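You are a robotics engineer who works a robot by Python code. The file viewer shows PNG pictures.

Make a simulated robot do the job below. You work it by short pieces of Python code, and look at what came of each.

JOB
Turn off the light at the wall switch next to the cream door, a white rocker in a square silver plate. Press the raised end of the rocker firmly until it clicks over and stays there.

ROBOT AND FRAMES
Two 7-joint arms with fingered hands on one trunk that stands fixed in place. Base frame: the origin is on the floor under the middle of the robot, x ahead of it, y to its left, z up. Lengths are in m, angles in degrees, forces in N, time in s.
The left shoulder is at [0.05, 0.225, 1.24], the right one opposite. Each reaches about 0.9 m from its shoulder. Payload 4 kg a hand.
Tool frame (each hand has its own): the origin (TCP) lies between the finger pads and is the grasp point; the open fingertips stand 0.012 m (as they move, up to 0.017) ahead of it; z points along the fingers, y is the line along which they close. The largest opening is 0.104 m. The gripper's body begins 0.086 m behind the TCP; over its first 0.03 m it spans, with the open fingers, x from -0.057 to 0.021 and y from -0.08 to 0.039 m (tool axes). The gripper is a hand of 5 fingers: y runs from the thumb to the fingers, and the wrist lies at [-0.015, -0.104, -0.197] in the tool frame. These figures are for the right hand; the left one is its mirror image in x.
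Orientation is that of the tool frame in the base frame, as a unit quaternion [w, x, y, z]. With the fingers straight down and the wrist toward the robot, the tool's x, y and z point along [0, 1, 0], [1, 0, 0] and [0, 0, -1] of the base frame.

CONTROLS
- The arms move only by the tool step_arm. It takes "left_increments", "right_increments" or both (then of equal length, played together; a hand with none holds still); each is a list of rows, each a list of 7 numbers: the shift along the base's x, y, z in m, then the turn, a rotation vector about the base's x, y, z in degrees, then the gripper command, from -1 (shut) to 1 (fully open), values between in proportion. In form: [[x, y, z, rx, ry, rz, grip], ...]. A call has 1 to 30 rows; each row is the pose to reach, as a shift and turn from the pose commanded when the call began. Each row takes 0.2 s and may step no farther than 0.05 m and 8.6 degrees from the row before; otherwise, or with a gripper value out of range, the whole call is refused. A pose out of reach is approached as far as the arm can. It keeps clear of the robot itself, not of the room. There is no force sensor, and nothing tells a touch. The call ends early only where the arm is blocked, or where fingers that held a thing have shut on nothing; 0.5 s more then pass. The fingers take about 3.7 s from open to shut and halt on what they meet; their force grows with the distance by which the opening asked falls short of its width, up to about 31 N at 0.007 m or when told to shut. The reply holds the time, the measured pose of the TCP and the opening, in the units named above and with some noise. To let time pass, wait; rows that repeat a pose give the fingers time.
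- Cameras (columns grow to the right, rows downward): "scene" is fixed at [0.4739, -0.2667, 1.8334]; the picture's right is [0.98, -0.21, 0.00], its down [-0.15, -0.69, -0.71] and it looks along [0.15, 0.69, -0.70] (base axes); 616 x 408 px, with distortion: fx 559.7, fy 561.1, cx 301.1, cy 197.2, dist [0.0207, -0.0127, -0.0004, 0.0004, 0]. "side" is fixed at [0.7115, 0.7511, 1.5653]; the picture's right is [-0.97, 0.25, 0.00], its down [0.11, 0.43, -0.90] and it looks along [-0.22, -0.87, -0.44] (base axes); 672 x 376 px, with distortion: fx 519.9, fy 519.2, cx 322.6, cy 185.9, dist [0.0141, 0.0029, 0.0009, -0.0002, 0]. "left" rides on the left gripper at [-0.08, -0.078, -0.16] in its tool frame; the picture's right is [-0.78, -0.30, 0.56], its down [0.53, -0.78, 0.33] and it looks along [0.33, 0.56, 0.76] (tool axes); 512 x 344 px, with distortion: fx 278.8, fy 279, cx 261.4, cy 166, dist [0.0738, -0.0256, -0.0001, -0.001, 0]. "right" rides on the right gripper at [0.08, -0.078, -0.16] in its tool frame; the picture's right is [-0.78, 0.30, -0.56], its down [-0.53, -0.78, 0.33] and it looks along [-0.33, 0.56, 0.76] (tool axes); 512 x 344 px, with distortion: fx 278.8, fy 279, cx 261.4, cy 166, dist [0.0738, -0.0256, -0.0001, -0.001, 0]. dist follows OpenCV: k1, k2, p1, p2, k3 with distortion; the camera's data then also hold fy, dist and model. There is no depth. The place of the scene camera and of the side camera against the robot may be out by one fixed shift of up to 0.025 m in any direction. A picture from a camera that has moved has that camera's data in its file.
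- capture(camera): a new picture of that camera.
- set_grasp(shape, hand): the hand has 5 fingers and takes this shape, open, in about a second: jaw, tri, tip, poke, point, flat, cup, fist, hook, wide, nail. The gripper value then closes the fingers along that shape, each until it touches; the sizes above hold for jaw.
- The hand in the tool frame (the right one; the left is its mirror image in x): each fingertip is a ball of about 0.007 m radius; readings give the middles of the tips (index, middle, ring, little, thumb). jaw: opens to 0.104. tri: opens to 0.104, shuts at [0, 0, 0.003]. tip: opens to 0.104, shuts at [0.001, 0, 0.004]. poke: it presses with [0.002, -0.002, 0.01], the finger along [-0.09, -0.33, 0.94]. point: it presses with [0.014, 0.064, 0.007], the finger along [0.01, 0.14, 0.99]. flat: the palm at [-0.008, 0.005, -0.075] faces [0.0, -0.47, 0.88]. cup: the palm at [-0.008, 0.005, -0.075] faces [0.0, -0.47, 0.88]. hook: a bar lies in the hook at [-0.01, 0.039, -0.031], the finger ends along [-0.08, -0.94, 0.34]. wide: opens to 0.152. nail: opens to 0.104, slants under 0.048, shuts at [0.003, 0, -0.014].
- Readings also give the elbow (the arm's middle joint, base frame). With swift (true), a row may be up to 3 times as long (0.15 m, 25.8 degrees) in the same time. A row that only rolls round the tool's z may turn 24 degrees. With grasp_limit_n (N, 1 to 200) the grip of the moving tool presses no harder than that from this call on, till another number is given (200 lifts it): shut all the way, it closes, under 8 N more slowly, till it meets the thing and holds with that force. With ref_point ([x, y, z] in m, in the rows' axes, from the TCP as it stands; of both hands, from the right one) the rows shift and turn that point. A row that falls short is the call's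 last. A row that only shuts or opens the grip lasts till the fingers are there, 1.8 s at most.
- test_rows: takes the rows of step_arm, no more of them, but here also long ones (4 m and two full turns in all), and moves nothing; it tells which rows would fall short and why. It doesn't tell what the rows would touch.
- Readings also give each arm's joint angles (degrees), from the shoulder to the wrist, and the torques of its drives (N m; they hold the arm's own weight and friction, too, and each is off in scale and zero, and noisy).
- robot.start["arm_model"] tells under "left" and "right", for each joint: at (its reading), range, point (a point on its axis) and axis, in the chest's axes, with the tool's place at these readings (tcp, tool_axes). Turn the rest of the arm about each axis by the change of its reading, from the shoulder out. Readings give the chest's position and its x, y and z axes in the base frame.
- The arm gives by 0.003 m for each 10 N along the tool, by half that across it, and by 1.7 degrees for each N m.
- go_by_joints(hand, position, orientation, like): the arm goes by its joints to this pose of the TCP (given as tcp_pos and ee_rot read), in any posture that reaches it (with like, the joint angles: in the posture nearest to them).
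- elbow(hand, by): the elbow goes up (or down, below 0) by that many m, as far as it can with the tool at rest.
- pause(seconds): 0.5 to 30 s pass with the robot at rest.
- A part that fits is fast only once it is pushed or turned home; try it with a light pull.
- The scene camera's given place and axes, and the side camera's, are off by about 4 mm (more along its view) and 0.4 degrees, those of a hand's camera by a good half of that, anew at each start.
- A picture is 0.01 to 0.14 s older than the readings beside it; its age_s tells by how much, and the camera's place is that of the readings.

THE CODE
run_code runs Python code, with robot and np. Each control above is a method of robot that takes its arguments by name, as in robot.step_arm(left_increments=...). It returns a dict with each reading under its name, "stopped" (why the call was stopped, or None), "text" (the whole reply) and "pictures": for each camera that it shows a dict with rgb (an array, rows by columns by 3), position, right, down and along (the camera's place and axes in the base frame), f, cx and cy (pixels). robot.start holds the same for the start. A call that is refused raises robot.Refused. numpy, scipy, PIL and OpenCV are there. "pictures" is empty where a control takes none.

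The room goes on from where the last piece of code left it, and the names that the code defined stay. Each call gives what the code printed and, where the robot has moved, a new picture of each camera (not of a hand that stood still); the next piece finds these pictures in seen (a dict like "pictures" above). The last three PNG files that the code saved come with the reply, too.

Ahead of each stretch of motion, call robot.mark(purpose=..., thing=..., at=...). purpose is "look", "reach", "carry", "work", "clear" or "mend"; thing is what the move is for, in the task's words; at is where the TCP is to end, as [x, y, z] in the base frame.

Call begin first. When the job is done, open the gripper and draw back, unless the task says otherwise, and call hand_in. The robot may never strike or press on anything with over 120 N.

Request:
begin()

```text
The code runs in /workdir/runs/start0.
time_s: 0.0
left_tcp_pos: [0.4186, 0.3219, 1.3645]
left_ee_rot: [0.0, 0.588, 0.809, 0.001]
left_width: 0.1037
left_shape: jaw
left_fingertips: [[-0.0057, 0.0584, 0.0031], [0.0113, 0.0588, 0.0044], [0.0276, 0.059, -0.0005], [0.0427, 0.0576, -0.0188], [0.0007, -0.0588, 0.0025]]
left_joint angles: [3.5, 130.0, 32.9, 109.9, 111.4, -80.7, 54.1]
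left_joint torques: [6.74, 8.96, 5.79, -6.02, -0.71, 0.52, 0.03]
left_elbow: [0.0543, 0.4858, 1.4736]
right_tcp_pos: [0.4946, 0.0, 1.3383]
right_ee_rot: [0.0, 0.589, 0.808, 0.0]
right_width: 0.1037
right_shape: jaw
right_fingertips: [[0.0062, 0.0585, 0.0027], [-0.0103, 0.0586, 0.0041], [-0.0289, 0.0594, 0.0005], [-0.0429, 0.0569, -0.0193], [-0.0001, -0.0583, 0.0019]]
right_joint angles: [114.0, 21.4, -68.9, 94.4, 83.8, -97.3, 55.9]
right_joint torques: [15.48, 0.05, 5.52, -1.72, -0.83, 0.4, -0.03]
right_elbow: [0.3496, -0.3366, 1.3816]
chest position: [0.0005, 0.0005, 1.2391]
chest axes: [[1.0, 0.0, 0.0], [0.0, 1.0, 0.0], [0.0, 0.0, 1.0]]
at 0 s; pictures: scene, right, left, side
```

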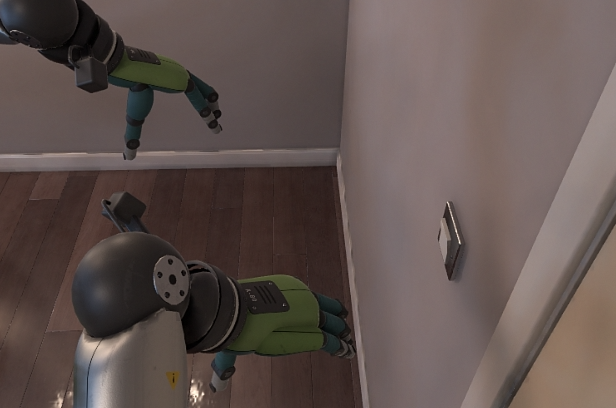

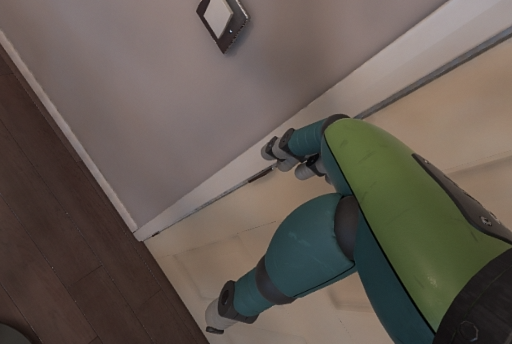

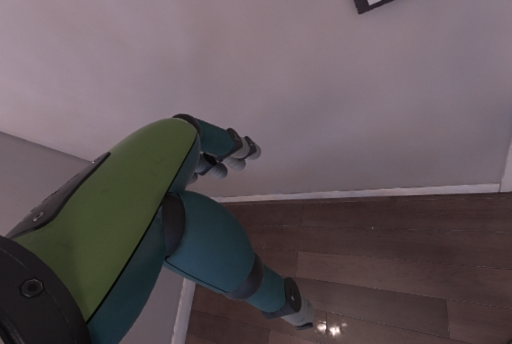

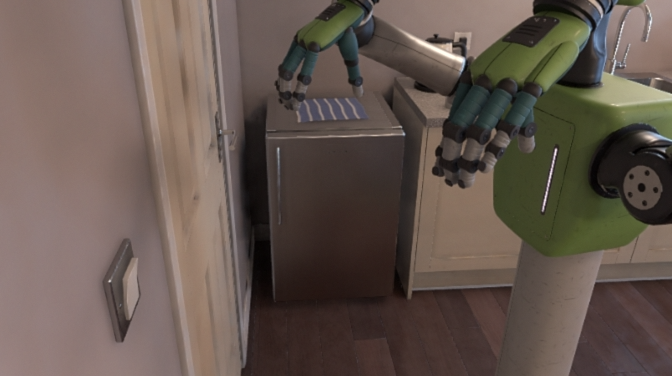

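```python
from PIL import Image
import cv2
S=robot.start
print(S.keys())
P=S['pictures']
for k,v in P.items():
    print(k,{a:b for a,b in v.items() if a!='rgb'})
print(S['arm_model'])
def crop(p,box,sc,name):
    im=Image.fromarray(p['rgb']).crop(box)
    im=im.resize((im.width*sc,im.height*sc),Image.BICUBIC); im.save(name)
crop(P['scene'],(415,190,495,290),10,'a.png')
crop(P['side'],(80,230,170,350),8,'b.png')
crop(P['right'],(180,0,270,70),10,'c.png')
```

```text
dict_keys(['stopped', 'text', 'time_s', 'left_tcp_pos', 'left_ee_rot', 'left_width', 'left_shape', 'left_fingertips', 'left_joint angles', 'left_joint torques', 'left_elbow', 'right_tcp_pos', 'right_ee_rot', 'right_width', 'right_shape', 'right_fingertips', 'right_joint angles', 'right_joint torques', 'right_elbow', 'chest position', 'chest axes', 'pictures', 'arm_model'])
scene {'position': array([ 0.4739, -0.2667,  1.8334]), 'right': array([ 0.9778, -0.2098,  0.    ]), 'down': array([-0.1479, -0.6892, -0.7093]), 'along': array([ 0.1488,  0.6936, -0.7049]), 'f': 559.7, 'cx': 301.1, 'cy': 197.2, 'fy': 561.1, 'dist': array([ 0.0207, -0.0127, -0.0004,  0.0004,  0.    ]), 'model': 'radial', 'age_s': 0.03}
right {'position': array([0.395 , 0.0512, 1.4984]), 'right': array([ 0.5188, -0.6496,  0.5558]), 'down': array([-0.5769, -0.7458, -0.3331]), 'along': array([ 0.631 , -0.1477, -0.7616]), 'f': 278.8, 'cx': 261.4, 'cy': 166.0, 'fy': 279.0, 'dist': array([ 0.0738, -0.0256, -0.0001, -0.001 ,  0.    ]), 'model': 'radial', 'age_s': 0.036}
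left {'position': array([0.3693, 0.2222, 1.5248]), 'right': array([-0.043 , -0.8297, -0.5567]), 'down': array([-0.9031,  0.2706, -0.3336]), 'along': array([ 0.4273,  0.4883, -0.7608]), 'f': 278.8, 'cx': 261.4, 'cy': 166.0, 'fy': 279.0, 'dist': array([ 0.0738, -0.0256, -0.0001, -0.001 ,  0.    ]), 'model': 'radial', 'age_s': 0.044}
side {'position': array([0.7115, 0.7511, 1.5653]), 'right': array([-0.968,  0.251,  0.   ]), 'down': array([ 0.1114,  0.4296, -0.8961]), 'along': array([-0.2249, -0.8674, -0.4438]), 'f': 519.9, 'cx': 322.6, 'cy': 185.9, 'fy': 519.2, 'dist': array([ 0.0141,  0.0029,  0.0009, -0.0002,  0.    ]), 'model': 'radial', 'age_s': 0.033}
{'left': {'at': [3.54, 130.01, 32.86, 109.91, 111.42, -80.73, 54.08], 'range': [[-66.0, 170.0], [-23.0, 147.0], [-147.0, 147.0], [2.0, 144.0], [-164.0, 164.0], [-115.0, 115.0], [-172.0, 172.0]], 'point': [[0.05, 0.155, 0.0], [0.05, 0.225, 0.0], [0.0458, 0.3054, 0.0674], [0.0524, 0.4861, 0.2339], [0.1393, 0.4359, 0.2724], [0.3138, 0.3038, 0.3219], [0.3453, 0.314, 0.278]], 'axis': [[0.0, -1.0, 0.0], [0.9981, 0.0, 0.0617], [0.0397, -0.7659, -0.6417], [0.5813, 0.5401, -0.6086], [-0.7777, 0.5888, -0.2203], [-0.4352, -0.7571, -0.4873], [-0.5731, -0.1846, 0.7985]], 'slides': [False, False, False, False, False, False, False], 'tcp': [0.4179, 0.3216, 0.1247], 'tool_axes': [[-0.3071, 0.9517, -0.0004], [0.9517, 0.3071, 0.0003], [0.0004, -0.0003, -1.0]]}, 'right': {'at': [114.01, 21.41, -68.9, 94.39, 83.78, -97.33, 55.88], 'range': [[-66.0, 170.0], [-23.0, 147.0], [-147.0, 147.0], [2.0, 144.0], [-164.0, 164.0], [-115.0, 115.0], [-172.0, 172.0]], 'point': [[0.05, -0.155, 0.0], [0.05, -0.225, 0.0], [0.1393, -0.2633, 0.0398], [0.3509, -0.3354, 0.1419], [0.3786, -0.247, 0.1964], [0.4008, -0.0464, 0.2945], [0.4323, -0.0362, 0.2505]], 'axis':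 [[0.0, -1.0, 0.0], [0.407, 0.0, -0.9134], [0.8504, -0.3651, 0.3789], [-0.4997, -0.3352, 0.7987], [0.0991, 0.8939, 0.4371], [0.8012, -0.3322, 0.4977], [0.5726, 0.1845, -0.7988]], 'slides': [False, False, False, False, False, False, False], 'tcp': [0.4956, 0.0, 0.0972], 'tool_axes': [[-0.3057, 0.9521, 0.0007], [0.9521, 0.3058, -0.0003], [-0.0005, 0.0006, -1.0]]}}
at 0 s; pictures: a.png, b.png, c.png
```

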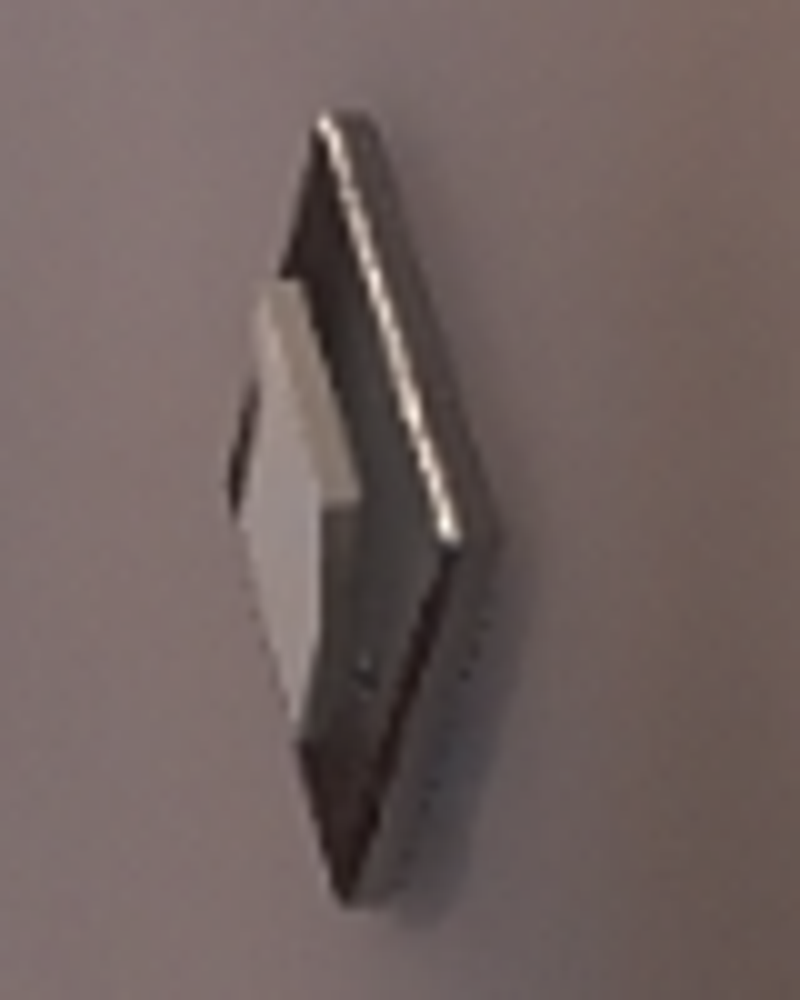

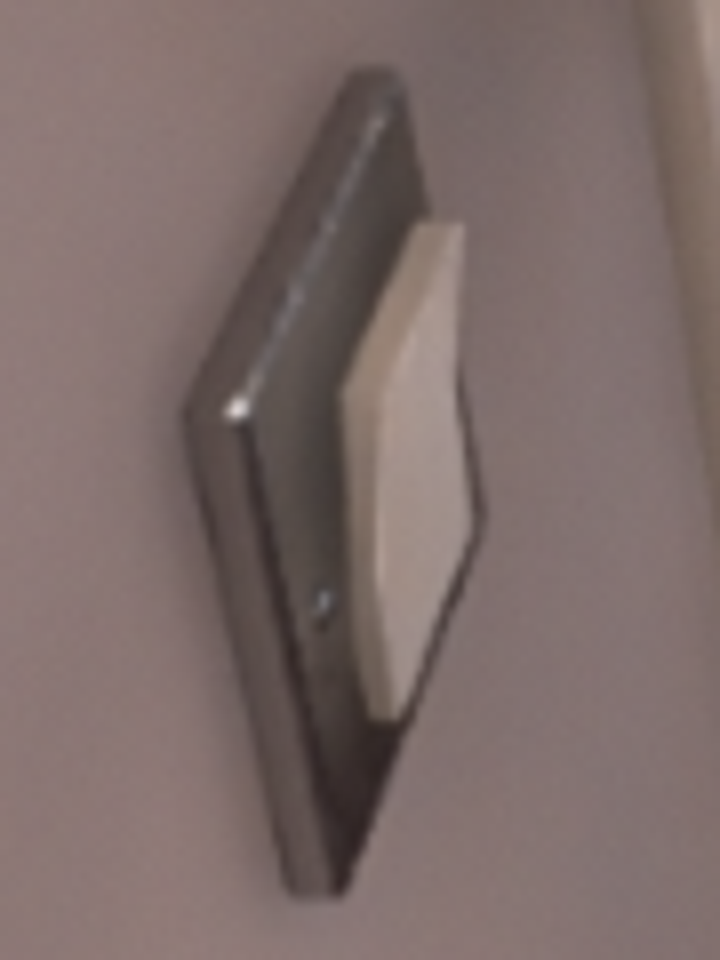

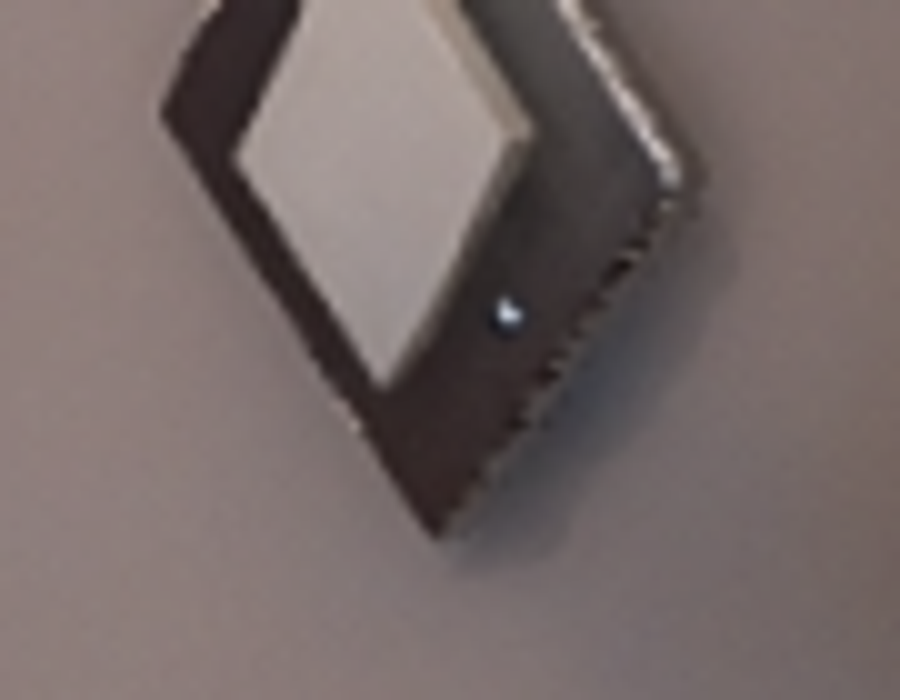

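```python
def ray(p,uv):
    K=np.array([[p['f'],0,p['cx']],[0,p['fy'],p['cy']],[0,0,1]])
    n=cv2.undistortPoints(np.array([[uv]],float),K,np.array(p['dist'],float))[0,0]
    d=n[0]*p['right']+n[1]*p['down']+p['along']
    return np.array(p['position']),d/np.linalg.norm(d)
def proj(p,X):
    K=np.array([[p['f'],0,p['cx']],[0,p['fy'],p['cy']],[0,0,1]])
    X=np.atleast_2d(X)-p['position']
    c=np.stack([X@p['right'],X@p['down'],X@p['along']],1)
    return cv2.projectPoints(c,np.zeros(3),np.zeros(3),K,np.array(p['dist'],float))[0][:,0]
def tri(rs):
    A=sum(np.eye(3)-np.outer(d,d) for o,d in rs); b=sum((np.eye(3)-np.outer(d,d))@o for o,d in rs)
    X=np.linalg.solve(A,b)
    return X,[round(float(np.linalg.norm(np.cross(X-o,d))),4) for o,d in rs]
cv={'scene':((415,190),10),'side':((80,230),8),'right':((180,0),10)}
def px(c,uv): return np.array(cv[c][0])+np.array(uv)/cv[c][1]-0.5
obs={'P_t+':{'scene':(322,120),'side':(240,410)},
'P_t-':{'scene':(452,542),'side':(398,75),'right':(678,190)},
'P_b-':{'scene':(342,905),'side':(488,520),'right':(438,540)},
'P_b+':{'scene':(226,500),'side':(342,893),'right':(160,110)},
'R_t+':{'scene':(258,285),'side':(385,398)},
'R_t-':{'scene':(322,503),'side':(464,224),'right':(508,140)},
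'R_b-':{'scene':(298,742),'side':(474,530),'right':(382,388)},
'R_b+':{'scene':(240,520),'side':(396,720),'right':(236,158)}}
for k,o in obs.items():
    X,e=tri([ray(P[c],px(c,uv)) for c,uv in o.items() if c!='right'])
    print(k,X.round(4),e, end=' | ')
    X,e=tri([ray(P[c],px(c,uv)) for c,uv in o.items()])
    print(X.round(4),e)
crop(P['left'],(335,0,415,40),10,'a.png')
crop(P['scene'],(190,250,380,408),5,'b.png')
crop(P['side'],(260,0,560,200),4,'c.png')
```

```text
P_t+ [0.8137 0.2673 1.2354] [0.0015, 0.0015] | [0.8137 0.2673 1.2354] [0.0015, 0.0015]
P_t- [0.7996 0.1861 1.2349] [0.0017, 0.0017] | [0.7991 0.1788 1.2302] [0.0085, 0.0034, 0.0091]
P_b- [0.7991 0.1852 1.1523] [0.0017, 0.0017] | [0.7984 0.1783 1.147 ] [0.0085, 0.0035, 0.0093]
P_b+ [0.8138 0.2652 1.1512] [0.0024, 0.0024] | [0.8134 0.2612 1.1464] [0.006, 0.0042, 0.0069]
R_t+ [0.799  0.2492 1.2215] [0.0018, 0.0018] | [0.799  0.2492 1.2215] [0.0018, 0.0018]
R_t- [0.7915 0.2072 1.2211] [0.0014, 0.0014] | [0.791  0.201  1.2165] [0.0075, 0.003, 0.0081]
R_b- [0.7981 0.206  1.166 ] [0.0017, 0.0017] | [0.7974 0.1997 1.1606] [0.0081, 0.0036, 0.009]
R_b+ [0.8061 0.2487 1.1667] [0.0018, 0.0018] | [0.8055 0.2432 1.1609] [0.0077, 0.0038, 0.0086]
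at 0 s; pictures: a.png, b.png, c.png
```

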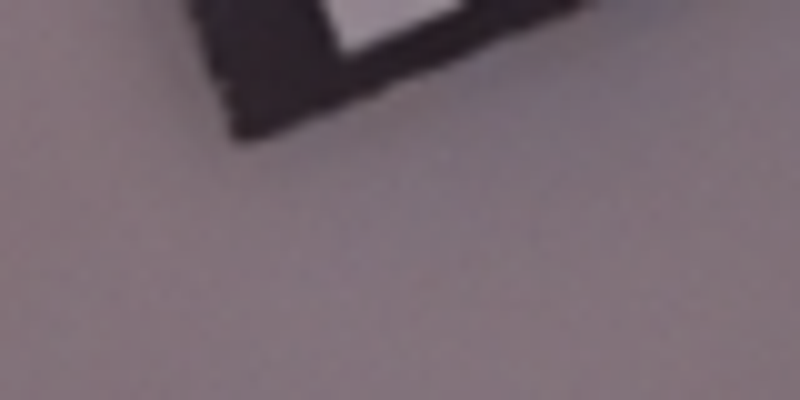

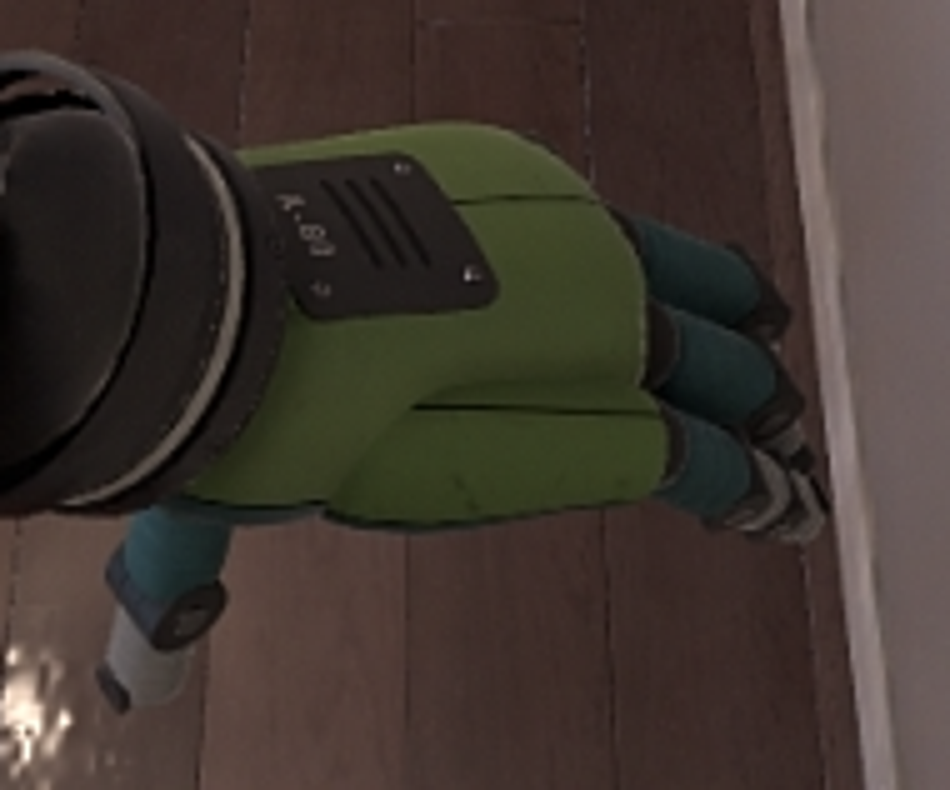

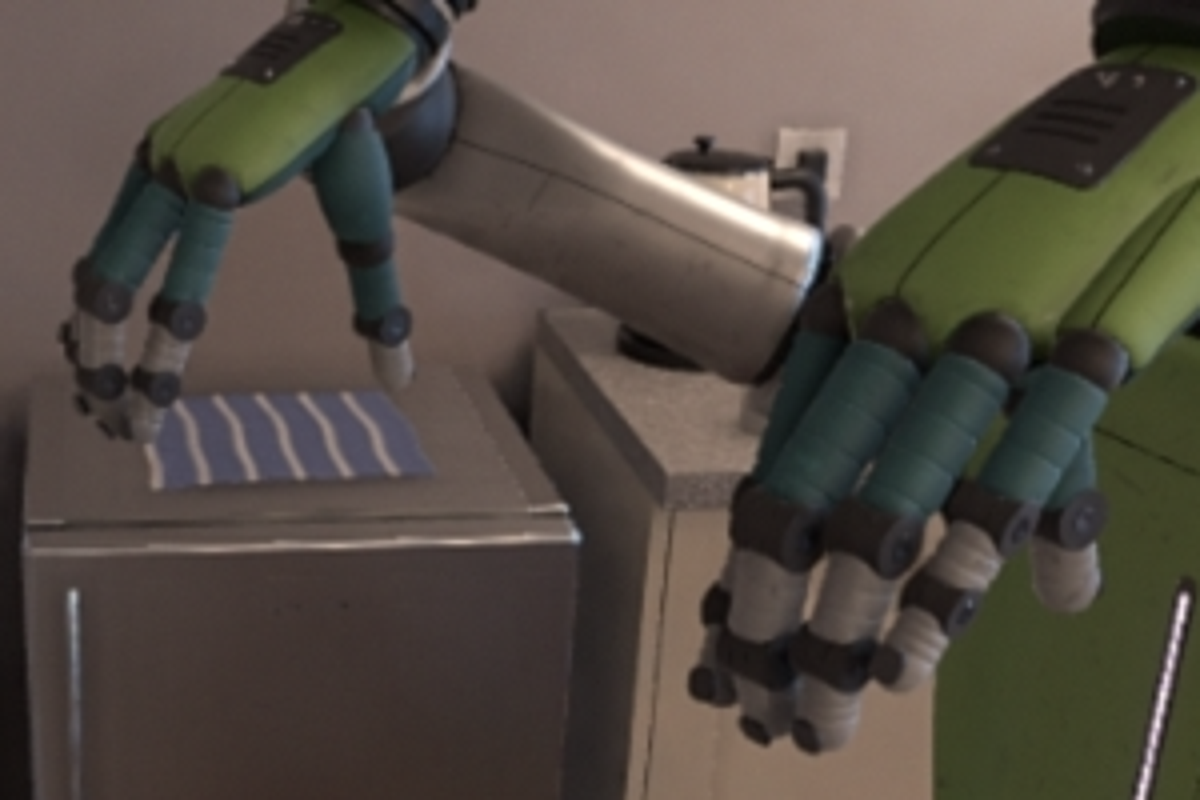

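```python
from scipy.spatial.transform import Rotation as Rot
from scipy.optimize import least_squares
def Rq(q): return Rot.from_quat([q[1],q[2],q[3],q[0]])
cv['left']=((335,0),10)
obs['P_b+']['left']=(238,143); obs['R_b+']['left']=(345,55)
for k in ['P_b+','R_b+']:
    print(k,tri([ray(P[c],px(c,obs[k][c])) for c in ['left','right']]))
def tips(S,h): return np.array(S[h+'_tcp_pos'])+Rq(S[h+'_ee_rot']).apply(np.array(S[h+'_fingertips']))
def res(s):
    r=[]
    for k,o in obs.items():
        rs=[]
        for c,uv in o.items():
            a,d=ray(P[c],px(c,uv))
            rs.append((a+(s if c in('scene','side') else 0),d))
        X,_=tri(rs)
        for a,d in rs: r+=list(np.cross(X-a,d))
    return r
f=least_squares(res,np.zeros(3)); sh=f.x; print(sh,np.abs(f.fun).max())
def over(p,X,box,sc,name,s=0):
    im=Image.fromarray(p['rgb']).crop(box); im=np.array(im.resize((im.width*sc,im.height*sc),Image.BICUBIC))
    for XX,col in ((X,(255,0,0)),(X-s,(0,255,0))):
        for u in proj(p,XX):
            u=(u+.5-box[:2])*sc; cv2.circle(im,(int(u[0]),int(u[1])),4,col,-1)
    Image.fromarray(im).save(name)
T=np.vstack([tips(S,'left'),tips(S,'right')])
over(P['scene'],T,(190,250,380,408),5,'a.png',sh)
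over(P['scene'],T,(100,60,250,180),6,'b.png',sh)
over(P['side'],T,(260,0,560,200),4,'c.png',sh)
```

```text
P_b+ (array([0.80251331, 0.25256064, 1.14952827]), [0.0006, 0.0006])
R_b+ (array([0.79393904, 0.23350137, 1.16257232]), [0.0002, 0.0002])
[-0.01098493 -0.01501902 -0.00390776] 0.002417398041762525
at 0 s; pictures: a.png, b.png, c.png
```

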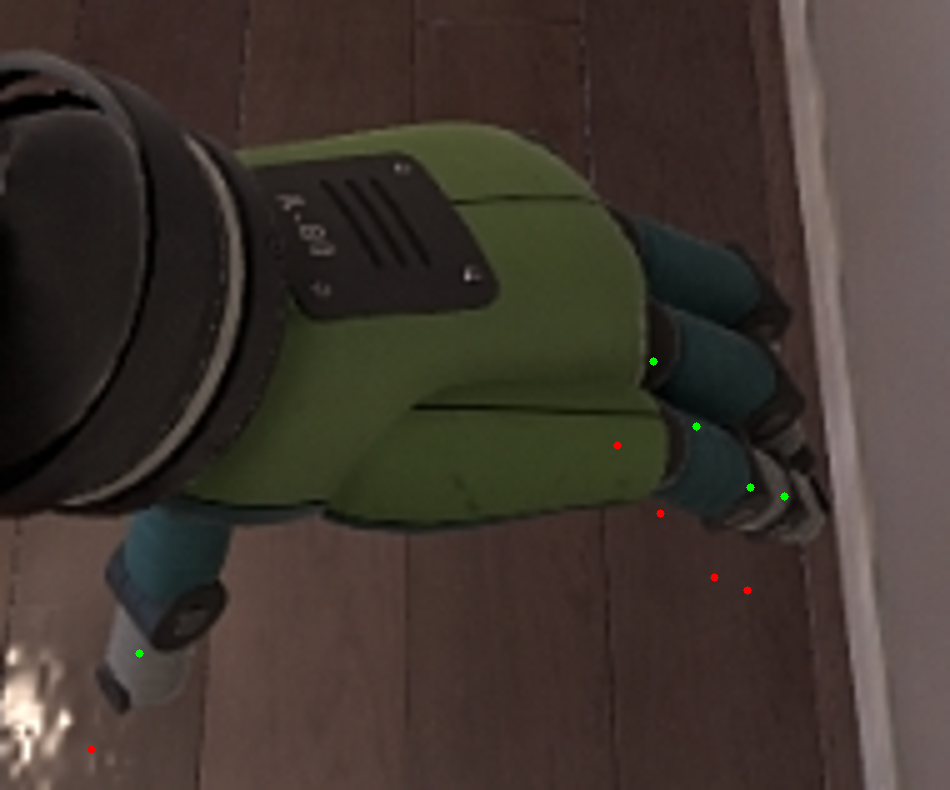

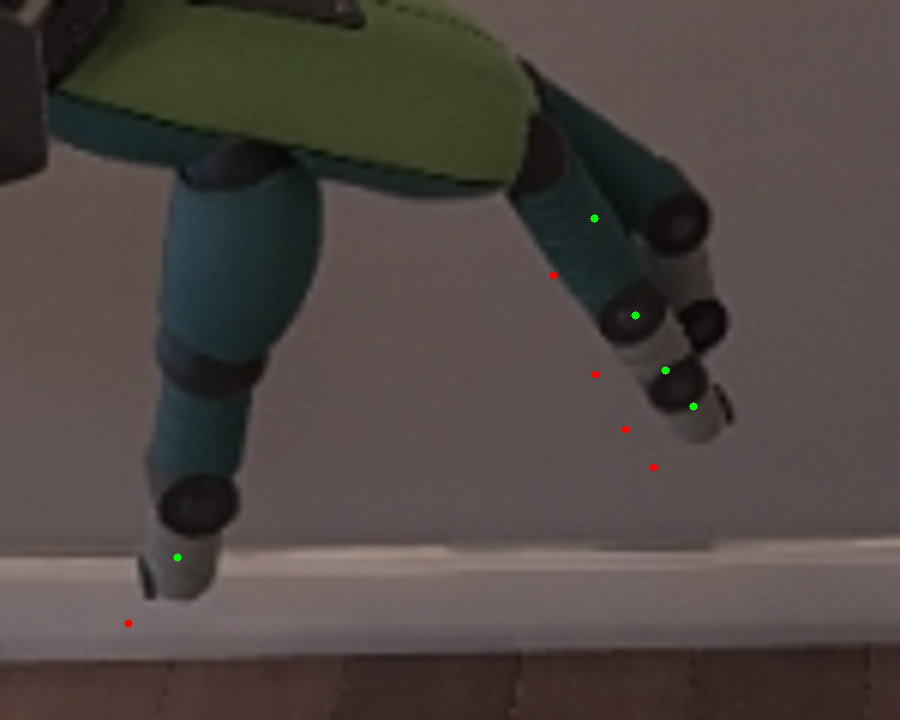

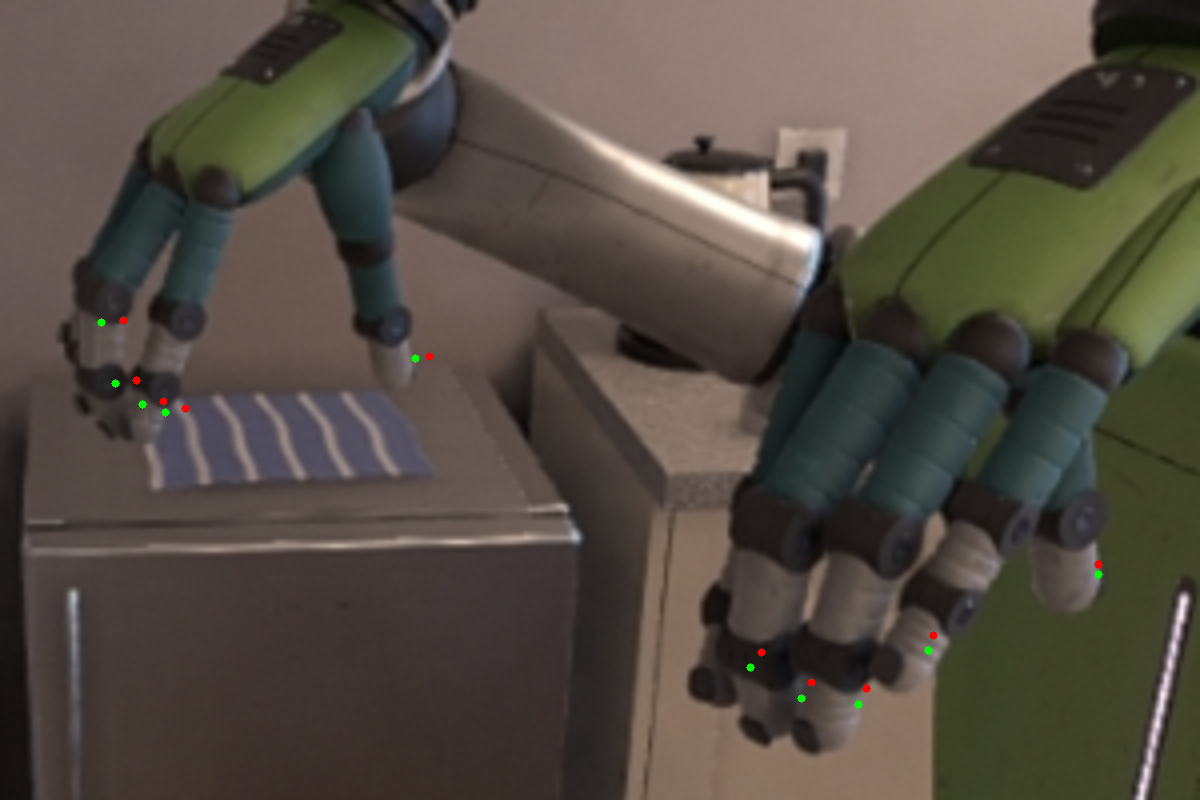

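```python
from scipy.spatial.transform import Slerp
ang=np.radians(-10.1); n=np.array([np.cos(ang),np.sin(ang),0]); up=np.array([0,0,1.]); lat=np.cross(up,n)
tgt=np.array([0.785,0.213,1.208])
def orient(pitch,yaw=0):
    z=np.cos(np.radians(pitch))*n+np.sin(np.radians(pitch))*up
    x=lat; y=np.cross(z,x)
    return Rot.from_rotvec(up*np.radians(yaw))*Rot.from_matrix(np.stack([x,y,z],1))
pk=np.array([-0.002,-0.002,0.01])
p0=np.array(S['left_tcp_pos']); R0=Rq(S['left_ee_rot'])
def prof(N,a=0.25):
    t=(np.arange(N)+.5)/N; v=np.minimum(1,np.minimum(t,1-t)/a); v=np.sin(v*np.pi/2)
    return np.cumsum(v)/v.sum()
def rows_to(p0,R0,p1,R1,N,g=1):
    rv=(R1*R0.inv()).as_rotvec(degrees=True)
    return [[*map(float,(p1-p0)*s),*map(float,rv*s),g] for s in prof(N)]
for pitch in (0,8,15):
    R1=orient(pitch,-3); p1=tgt-0.06*n-R1.apply(pk)
    rows=rows_to(p0,R0,p1,R1,17)
    print(pitch,p1.round(3),R1.apply([0.09,-0.33,0.94]).round(2),np.linalg.norm(rows[-1][3:6]))
    print(robot.test_rows(left_increments=rows)['text'])
```

```text
0 [0.717 0.228 1.21 ] [ 0.94 -0.13 -0.33] 94.04696073694635
every row is in reach
left fingertips at the last pose, as now bent (base frame): [[0.717, 0.221, 1.268], [0.722, 0.237, 1.269], [0.722, 0.255, 1.27], [0.707, 0.273, 1.267], [0.718, 0.227, 1.151]]
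8 [0.716 0.228 1.209] [ 0.97 -0.13 -0.2 ] 101.52350811192264
left hand would fall short: row 16, 17 (row 16: joint 1, 2 at its end (1 is at the shoulder); short by 0.011 m and 3.0 degrees; another posture of the arm reaches the last pose)
left fingertips at the last pose, as now bent (base frame): [[0.709, 0.223, 1.267], [0.714, 0.239, 1.268], [0.714, 0.256, 1.268], [0.7, 0.275, 1.263], [0.726, 0.225, 1.151]]
15 [0.716 0.228 1.207] [ 0.99 -0.14 -0.08] 108.11092976258752
left hand would fall short: row 15, 16, 17 (row 15: joint 1, 2 at its end (1 is at the shoulder); short by 0.012 m and 4.0 degrees; another posture of the arm reaches the last pose)
left fingertips at the last pose, as now bent (base frame): [[0.703, 0.224, 1.264], [0.707, 0.241, 1.266], [0.707, 0.258, 1.265], [0.693, 0.277, 1.258], [0.732, 0.224, 1.151]]
at 0 s; pictures: scene, side
```

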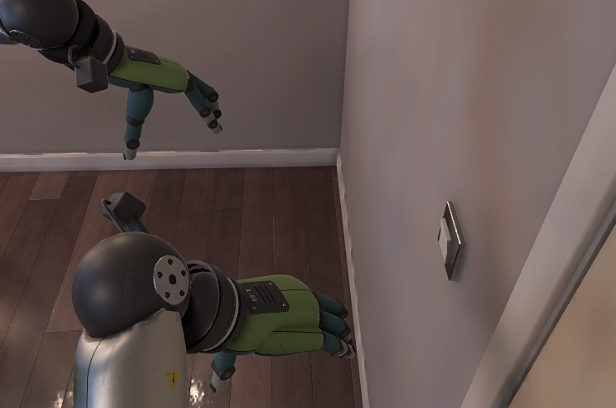

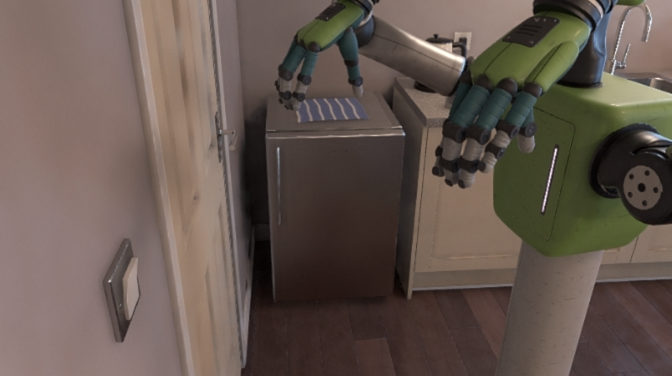

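```python
AM=S['arm_model']; ch=np.array([0,0,1.24])
def fk(q,h='left'):
    m=AM[h]; R=Rot.identity(); t=np.zeros(3); pts=[]
    for i in range(7):
        a=np.array(m['axis'][i]); a/=np.linalg.norm(a); p=np.array(m['point'][i])
        pts.append(R.apply(p)+t+ch)
        r=Rot.from_rotvec(a*np.radians(q[i]-m['at'][i]))
        t=t+R.apply(p-r.apply(p)); R=R*r
    return R.apply(m['tcp'])+t+ch, R*Rot.from_matrix(np.array(m['tool_axes']).T),np.array(pts)
def ik(p,R,q0,h='left',w=1e-5):
    rg=np.array(AM[h]['range'])
    def r(q):
        a,b,_=fk(q,h); return np.r_[a-p,0.3*(b*R.inv()).as_rotvec(),w*(q-q0)]
    f=least_squares(r,np.clip(q0,rg[:,0]+.01,rg[:,1]-.01),bounds=rg.T); return f.x,np.linalg.norm(f.fun[:6])
for pitch in (-8,-4,0,4):
    R1=orient(pitch,-3); p1=tgt-0.06*n-R1.apply(pk)
    rows=rows_to(p0,R0,p1,R1,17)
    rows+= [[*map(float,p1-p0+n*d),*rows[-1][3:]] for d in (0.02,0.04,0.06,0.08,0.04,0.0,-0.04)]
    print(pitch,robot.test_rows(left_increments=rows)['text'].split('\n')[0])
    q=np.array(AM['left']['at'])
    for i,r in enumerate(rows):
        q,e=ik(p0+r[:3],Rot.from_rotvec(r[3:6],degrees=True)*R0,q)
        if i in(4,8,12,16,20,23): print('  ',i,q.round(0),round(e,4),fk(q)[2][3].round(2),fk(q)[2][5].round(2))
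```

```text
-8 left hand would fall short: row 20, 21 (row 20: joint 1, 2 at its end (1 is at the shoulder); short by 0.018 m and 0.0 degrees; another posture of the arm reaches the last pose)
   4 [ -2. 125.  31. 122.  85. -59.  70.] 0.0 [0.07 0.51 1.45] [0.32 0.29 1.47]
   8 [-25. 119.  36. 127.  29. -49. 101.] 0.0 [0.14 0.53 1.4 ] [0.37 0.29 1.35]
   12 [-58. 123.  46. 114. -29. -55. 134.] 0.0 [0.23 0.51 1.33] [0.45 0.29 1.22]
   16 [-66. 139.  35.  97. -47. -72. 158.] 0.0 [0.3  0.45 1.34] [0.52 0.29 1.14]
   20 [-66. 147.  34.  83. -43. -65. 165.] 0.0275 [0.33 0.41 1.35] [0.57 0.29 1.16]
   23 [-59. 139.  27. 105. -46. -78. 158.] 0.0 [0.29 0.45 1.36] [0.48 0.3  1.14]
-4 left hand would fall short: row 19, 20, 21, 22 (row 19: joint 1, 2 at its end (1 is at the shoulder); short by 0.016 m and 0.0 degrees; another posture of the arm reaches the last pose)
   4 [ -1. 125.  30. 122.  83. -59.  71.] 0.0 [0.07 0.51 1.45] [0.32 0.29 1.47]
   8 [-26. 118.  36. 128.  25. -50. 103.] 0.0 [0.14 0.53 1.39] [0.36 0.29 1.34]
   12 [-60. 124.  45. 114. -33. -59. 137.] 0.0 [0.24 0.51 1.33] [0.45 0.29 1.2 ]
   16 [-66. 143.  31.  95. -47. -80. 161.] 0.0 [0.32 0.43 1.34] [0.52 0.29 1.12]
   20 [-66. 147.  33.  84. -44. -68. 166.] 0.0383 [0.33 0.41 1.35] [0.57 0.29 1.15]
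   23 [-62. 140.  26. 103. -48. -84. 159.] 0.0 [0.3  0.44 1.35] [0.48 0.3  1.12]
0 left hand would fall short: row 18, 19, 20, 21, 22 (row 18: joint 1, 2 at its end (1 is at the shoulder); short by 0.017 m and 0.0 degrees; another posture of the arm reaches the last pose)
   4 [ -1. 124.  30. 123.  81. -59.  72.] 0.0 [0.07 0.51 1.44] [0.32 0.29 1.47]
   8 [-27. 117.  36. 129.  20. -52. 106.] 0.0 [0.14 0.53 1.39] [0.36 0.29 1.33]
   12 [-61. 125.  44. 113. -37. -63. 140.] 0.0 [0.24 0.5  1.33] [0.45 0.29 1.19]
   16 [-66. 147.  26.  93. -45. -87. 165.] 0.0024 [0.33 0.41 1.34] [0.53 0.29 1.11]
   20 [-66. 147.  32.  84. -45. -72. 167.] 0.0496 [0.33 0.41 1.35] [0.57 0.29 1.15]
   23 [-63. 144.  24. 101. -47. -90. 162.] 0.0 [0.31 0.43 1.35] [0.49 0.29 1.11]
4 left hand would fall short: row 16, 17, 18, 19, 20, 21, 22, 23 (row 16: joint 1, 2 at its end (1 is at the shoulder); short by 0.004 m and 1.0 degrees; another posture of the arm reaches the last pose)
   4 [ -1. 124.  30. 124.  80. -59.  73.] 0.0 [0.07 0.51 1.44] [0.32 0.29 1.46]
   8 [-28. 117.  36. 130.  16. -53. 109.] 0.0 [0.14 0.53 1.38] [0.36 0.29 1.32]
   12 [-62. 126.  43. 112. -40. -67. 143.] 0.0 [0.25 0.5  1.33] [0.45 0.29 1.18]
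   16 [-66. 147.  26.  93. -46. -90. 165.] 0.0147 [0.33 0.41 1.34] [0.53 0.29 1.11]
   20 [-66. 147.  31.  84. -46. -75. 167.] 0.0612 [0.33 0.41 1.35] [0.57 0.29 1.14]
   23 [-66. 145.  24.  98. -48. -95. 163.] 0.0 [0.32 0.42 1.34] [0.5  0.29 1.09]
at 0 s; pictures: scene, side
```

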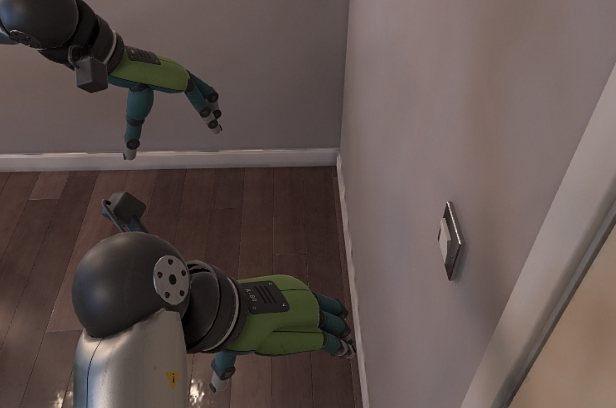

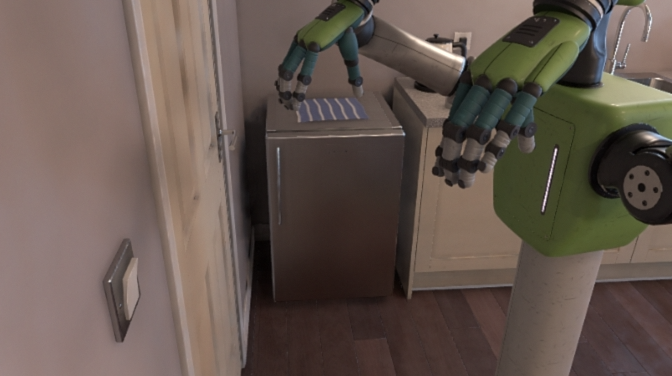

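```python
q0=np.array(AM['left']['at']); rg=np.array(AM['left']['range'])
rng=np.random.default_rng(0)
R1=orient(3,-3); p1=tgt-0.07*n-R1.apply(pk)
sols=[]
for i in range(60):
    q,e=ik(p1,R1,rng.uniform(rg[:,0],rg[:,1]))
    if e<1e-3: sols.append(q)
sols.sort(key=lambda q:np.linalg.norm(q-q0))
for q in sols[:14]:
    path=np.array([fk(q0+(q-q0)*s)[0] for s in np.linspace(0,1,21)])
    u=(p1-p0)/np.linalg.norm(p1-p0)
    dev=np.linalg.norm(np.cross(path-p0,u),axis=1).max()
    print(q.round(0),round(np.linalg.norm(q-q0)),'elbow',fk(q)[2][3].round(2),'dev',dev.round(3),'wall',((path-tgt)@n).max().round(3))
print('right')
pr=np.array(S['right_tcp_pos']); Rr=Rq(S['right_ee_rot']); pkr=np.array([0.002,-0.002,0.01])
for pitch,yaw,roll in ((0,10,0),(0,20,0),(0,15,-30),(0,20,-45),(0,25,-30)):
    R2=orient(pitch,yaw)*Rot.from_rotvec([0,0,roll],degrees=True); p2=tgt-0.06*n-R2.apply(pkr)
    rows=rows_to(pr,Rr,p2,R2,19)
    rows+= [[*map(float,p2-pr+n*d),*rows[-1][3:]] for d in (0.02,0.04,0.06,0.08,0.04,0.0,-0.04)]
    print(pitch,yaw,roll,R2.apply([-.09,-.33,.94]).round(2),robot.test_rows(right_increments=rows)['text'].split('\n')[0])
    q=np.array(AM['right']['at'])
    for i,r in enumerate(rows):
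        q,e=ik(pr+r[:3],Rot.from_rotvec(r[3:6],degrees=True)*Rr,q,'right')
        if i in(18,22): print('  ',i,q.round(0),round(e,4),fk(q,'right')[2][3].round(2),fk(q,'right')[2][5].round(2))
```

```text
[ 31.  27. -19.  93.  52.  18. -19.] 181 elbow [0.23 0.38 0.98] dev 0.202 wall -0.08
[ 34.  33. -27.  93.  67.  24. -29.] 184 elbow [0.23 0.41 1.  ] dev 0.186 wall -0.08
[ 44.  44. -47.  93.  86.  37. -36.] 196 elbow [0.24 0.46 1.06] dev 0.176 wall -0.08
[ 44.  44. -48.  93.  86.  38. -36.] 196 elbow [0.24 0.46 1.06] dev 0.176 wall -0.08
[ 55.  49. -65.  93.  95.  47. -36.] 209 elbow [0.25 0.48 1.11] dev 0.177 wall -0.08
[ 32. -10.  21.  93.  99. -33. -99.] 216 elbow [0.25 0.17 0.96] dev 0.152 wall -0.08
[ 32. -10.  22.  93.  99. -33. -99.] 217 elbow [0.25 0.17 0.96] dev 0.154 wall -0.08
[ 33. -13.  25.  93.  95. -37. -99.] 218 elbow [0.25 0.15 0.96] dev 0.16 wall -0.08
[ 62.  51. -75.  93.  99.  52. -35.] 218 elbow [0.26 0.48 1.14] dev 0.179 wall -0.08
[  29.    1.    9.   93.  118.  -21. -108.] 219 elbow [0.23 0.24 0.94] dev 0.127 wall -0.08
[ 39. -23.  39.  93.  84. -49. -99.] 224 elbow [0.27 0.1  1.  ] dev 0.185 wall -0.08
[ 39. -23.  39.  93.  84. -49. -99.] 224 elbow [0.27 0.1  1.  ] dev 0.185 wall -0.08
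[ 69.  52. -85.  93. 102.  57. -34.] 227 elbow [0.27 0.49 1.16] dev 0.18 wall -0.08
[  28.    9.    1.   93.  143.  -15. -126.] 233 elbow [0.23 0.28 0.94] dev 0.102 wall -0.08
right
0 10 0 [ 0.94 -0.09 -0.33] right hand would fall short: row 20, 21, 22, 23, 24 (row 20: the arm would meet the robot's body; short by 0.018 m and 0.0 degrees; another posture of the arm reaches the last pose)
   18 [  82.  -23. -108.   41.  -36.  -80.  118.] 0.0 [ 0.36 -0.07  1.19] [0.52 0.21 1.11]
   22 [ 77. -23. -90.  26. -58. -63. 124.] 0.027 [ 0.36 -0.07  1.17] [0.58 0.17 1.11]
0 20 0 [ 0.94  0.07 -0.33] right hand would fall short: row 23 (row 23: joint 2 at its end (1 is at the shoulder); short by 0.022 m and 0.0 degrees; another posture of the arm reaches the last pose)
   18 [  84.  -16. -109.   50.  -40.  -76.  125.] 0.0 [ 0.38 -0.11  1.2 ] [0.52 0.17 1.11]
   22 [ 77. -23. -90.  22. -66. -57. 137.] 0.0096 [ 0.36 -0.07  1.17] [0.6  0.15 1.11]
0 15 -30 [ 0.96 -0.16 -0.24] every row is in reach
   18 [  90.  -10. -112.   60.  -39.  -65.   99.] 0.0 [ 0.39 -0.14  1.23] [0.53 0.14 1.13]
   22 [  86.  -18. -116.   32.  -46.  -52.  116.] 0.0 [ 0.38 -0.1   1.21] [0.6  0.13 1.13]
0 20 -45 [ 0.98 -0.13 -0.17] every row is in reach
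   18 [  89.   -3. -105.   65.  -48.  -49.   89.] 0.0 [ 0.4  -0.19  1.23] [0.54 0.1  1.15]
   22 [  88.  -11. -109.   39.  -61.  -40.  112.] 0.0 [ 0.39 -0.14  1.22] [0.62 0.09 1.15]
0 25 -30 [ 0.97  0.01 -0.24] every row is in reach
   18 [  85.   -4. -103.   62.  -55.  -54.  106.] 0.0 [ 0.4  -0.18  1.21] [0.54 0.11 1.13]
   22 [  85.  -13. -108.   33.  -66.  -46.  130.] 0.0 [ 0.38 -0.13  1.2 ] [0.62 0.09 1.13]
at 0 s; pictures: scene, side
```

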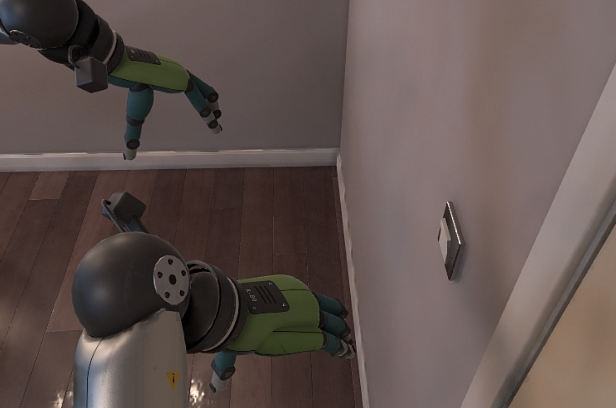

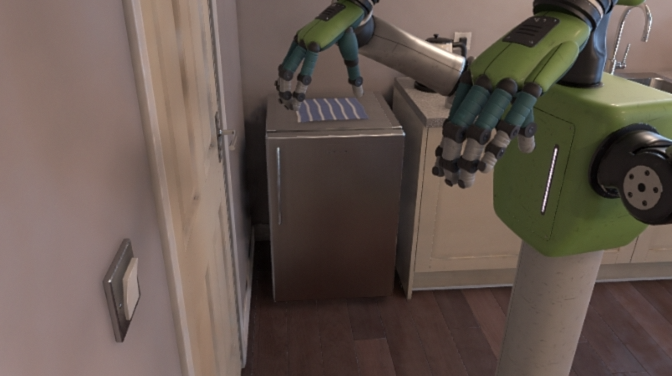

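```python
for pitch,yaw,roll in ((0,12,-45),(3,12,-50),(0,15,-60),(3,13,-60),(0,12,-60),(0,14,-70)):
    R2=orient(pitch,yaw)*Rot.from_rotvec([0,0,roll],degrees=True); p2=tgt-0.05*n-R2.apply(pkr)
    rows=rows_to(pr,Rr,p2,R2,17)
    rows+= [[*map(float,p2-pr+n*d),*rows[-1][3:]] for d in (0.02,0.04,0.06,0.07,0.04,0.0,-0.04,-0.08)]
    print(pitch,yaw,roll,'finger',R2.apply([-.09,-.33,.94]).round(2),'n_tool',R2.inv().apply(n).round(2),round(np.linalg.norm(rows[-1][3:6])),robot.test_rows(right_increments=rows)['text'].split('\n')[0])
    q=np.array(AM['right']['at'])
    for i,r in enumerate(rows):
        q,e=ik(pr+r[:3],Rot.from_rotvec(r[3:6],degrees=True)*Rr,q,'right')
        if i in(16,20): print('  ',i,q.round(0),round(e,4),fk(q,'right')[2][3].round(2),fk(q,'right')[2][5].round(2))
```

```text
0 12 -45 finger [ 0.95 -0.27 -0.17] n_tool [-0.15 -0.15  0.98] 94 every row is in reach
   16 [  92.   -9. -112.   61.  -35.  -57.   85.] 0.0 [ 0.39 -0.15  1.25] [0.53 0.13 1.15]
   20 [  90.  -15. -115.   39.  -44.  -45.  100.] 0.0 [ 0.38 -0.12  1.23] [0.6  0.12 1.15]
3 12 -50 finger [ 0.96 -0.28 -0.09] n_tool [-0.09 -0.19  0.98] 98 every row is in reach
   16 [  93.   -9. -114.   61.  -37.  -56.   82.] 0.0 [ 0.39 -0.15  1.25] [0.53 0.13 1.14]
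   20 [  90.  -15. -117.   38.  -46.  -45.   98.] 0.0 [ 0.38 -0.12  1.23] [0.6  0.11 1.14]
0 15 -60 finger [ 0.96 -0.25 -0.09] n_tool [-0.13 -0.22  0.97] 99 every row is in reach
   16 [  92.   -4. -106.   65.  -37.  -43.   69.] 0.0 [ 0.4  -0.18  1.25] [0.54 0.11 1.17]
   20 [  90.   -9. -106.   44.  -52.  -32.   88.] 0.0 [ 0.39 -0.15  1.23] [0.61 0.09 1.17]
3 13 -60 finger [ 0.96 -0.28 -0.04] n_tool [-0.07 -0.22  0.97] 101 every row is in reach
   16 [  93.   -6. -111.   64.  -37.  -48.   72.] 0.0 [ 0.4  -0.17  1.25] [0.54 0.11 1.16]
   20 [  91.  -12. -113.   42.  -49.  -37.   89.] 0.0 [ 0.39 -0.14  1.24] [0.6  0.1  1.16]
0 12 -60 finger [ 0.95 -0.3  -0.09] n_tool [-0.1  -0.18  0.98] 98 every row is in reach
   16 [  94.   -6. -109.   65.  -32.  -47.   68.] 0.0 [ 0.4  -0.17  1.26] [0.53 0.12 1.17]
   20 [  91.  -11. -110.   44.  -44.  -35.   84.] 0.0 [ 0.39 -0.14  1.24] [0.6  0.11 1.17]
0 14 -70 finger [ 0.96 -0.28 -0.03] n_tool [-0.08 -0.23  0.97] 103 every row is in reach
   16 [  93.   -3. -104.   67.  -30.  -37.   54.] 0.0 [ 0.4  -0.19  1.25] [0.54 0.11 1.19]
   20 [  90.   -8. -101.   46.  -47.  -25.   71.] 0.0 [ 0.39 -0.16  1.23] [0.6  0.09 1.19]
at 0 s; pictures: scene, side
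```

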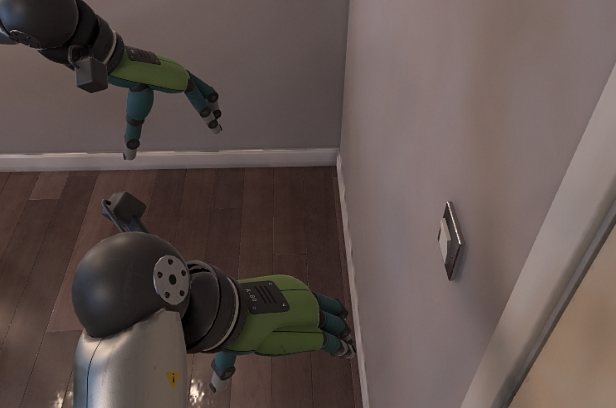

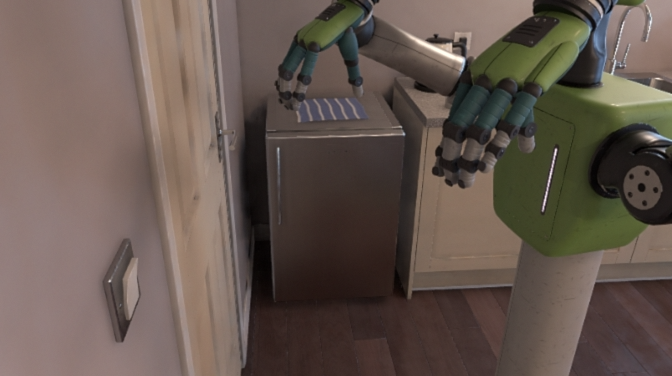

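```python
R2=orient(0,13)*Rot.from_rotvec([0,0,-58],degrees=True); p2=tgt-0.04*n-R2.apply(pkr)
robot.mark(purpose="reach",thing="raised top end of the white rocker",at=[float(v) for v in p2])
g=robot.set_grasp(shape="poke",hand="right")
print(g['right_fingertips'],g['right_width'],g['right_tcp_pos'])
rows=rows_to(pr,Rr,p2,R2,16)
r1=robot.step_arm(right_increments=rows)
print(p2,r1['text'])
```

```text
[[0.0011, 0.0069, 0.0036], [-0.009, -0.0044, -0.0431], [-0.0248, -0.0074, -0.0503], [-0.0379, -0.0099, -0.0564], [0.011, 0.001, -0.0385]] 0.0 [0.4945, -0.0001, 1.3383]
[0.73560049 0.22014418 1.21075593] time_s: 5.2
left_tcp_pos: [0.4186, 0.3218, 1.3645]
left_ee_rot: [0.0, 0.588, 0.809, 0.001]
left_width: 0.1037
left_shape: jaw
left_fingertips: [[-0.0057, 0.0584, 0.0031], [0.0113, 0.0588, 0.0044], [0.0276, 0.059, -0.0005], [0.0427, 0.0576, -0.0188], [0.0007, -0.0588, 0.0025]]
left_joint angles: [3.5, 130.0, 32.9, 109.9, 111.4, -80.7, 54.1]
left_joint torques: [6.72, 8.26, 5.82, -6.0, -0.72, 0.52, 0.0]
left_elbow: [0.0543, 0.4858, 1.4736]
right_tcp_pos: [0.7377, 0.2199, 1.209]
right_ee_rot: [0.673, 0.179, 0.686, 0.212]
right_width: 0.0
right_shape: poke
right_fingertips: [[0.0011, 0.0004, 0.0029], [-0.0088, -0.0044, -0.047], [-0.0247, -0.0071, -0.0553], [-0.0371, -0.0086, -0.0605], [0.0061, -0.0033, -0.0412]]
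right_joint angles: [87.0, -4.5, -98.8, 62.1, -40.4, -41.5, 65.8]
right_joint torques: [19.35, -0.34, 6.01, 0.19, -0.8, -0.52, -0.02]
right_elbow: [0.3963, -0.1788, 1.2222]
right joints allow a turn about the tool's z of: [50.0, -60.0]
chest position: [0.0005, 0.0005, 1.2391]
chest axes: [[1.0, 0.0, 0.0], [0.0, 1.0, 0.0], [0.0, 0.0, 1.0]]
at 5 s; pictures: scene, right, side
```

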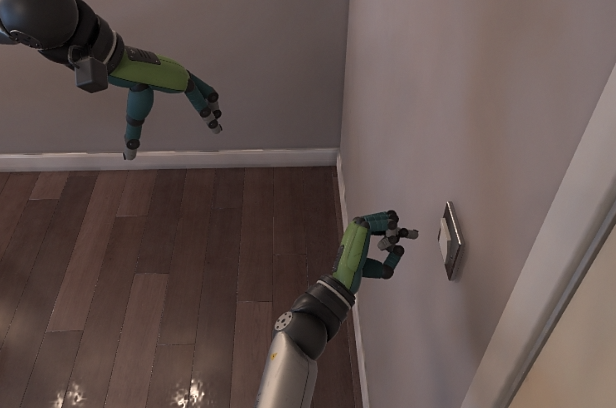

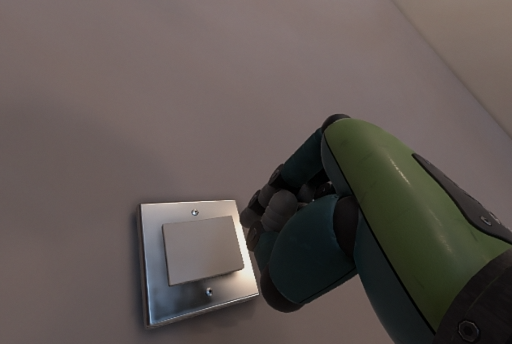

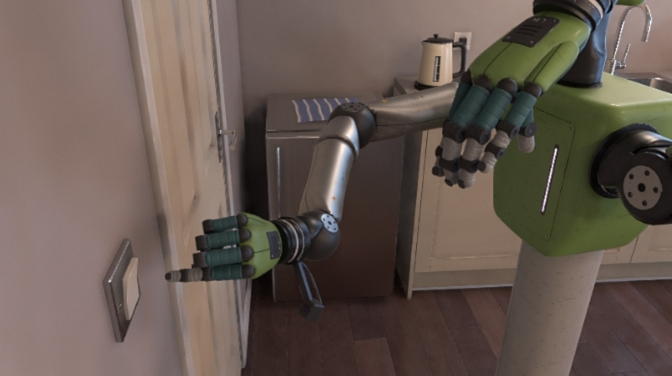

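```python
Q={c:robot.capture(camera=c) for c in ('scene','side','right')}
print({k:v for k,v in Q['right'].items() if k.startswith('right')})
Q={c:Q[c]['pictures'][c] for c in Q}
crop(Q['scene'],(375,190,475,290),10,'a.png')
crop(Q['side'],(90,230,220,350),8,'b.png')
crop(Q['right'],(125,180,285,335),6,'c.png')
```

```text
{}
at 5 s; pictures: a.png, b.png, c.png
```

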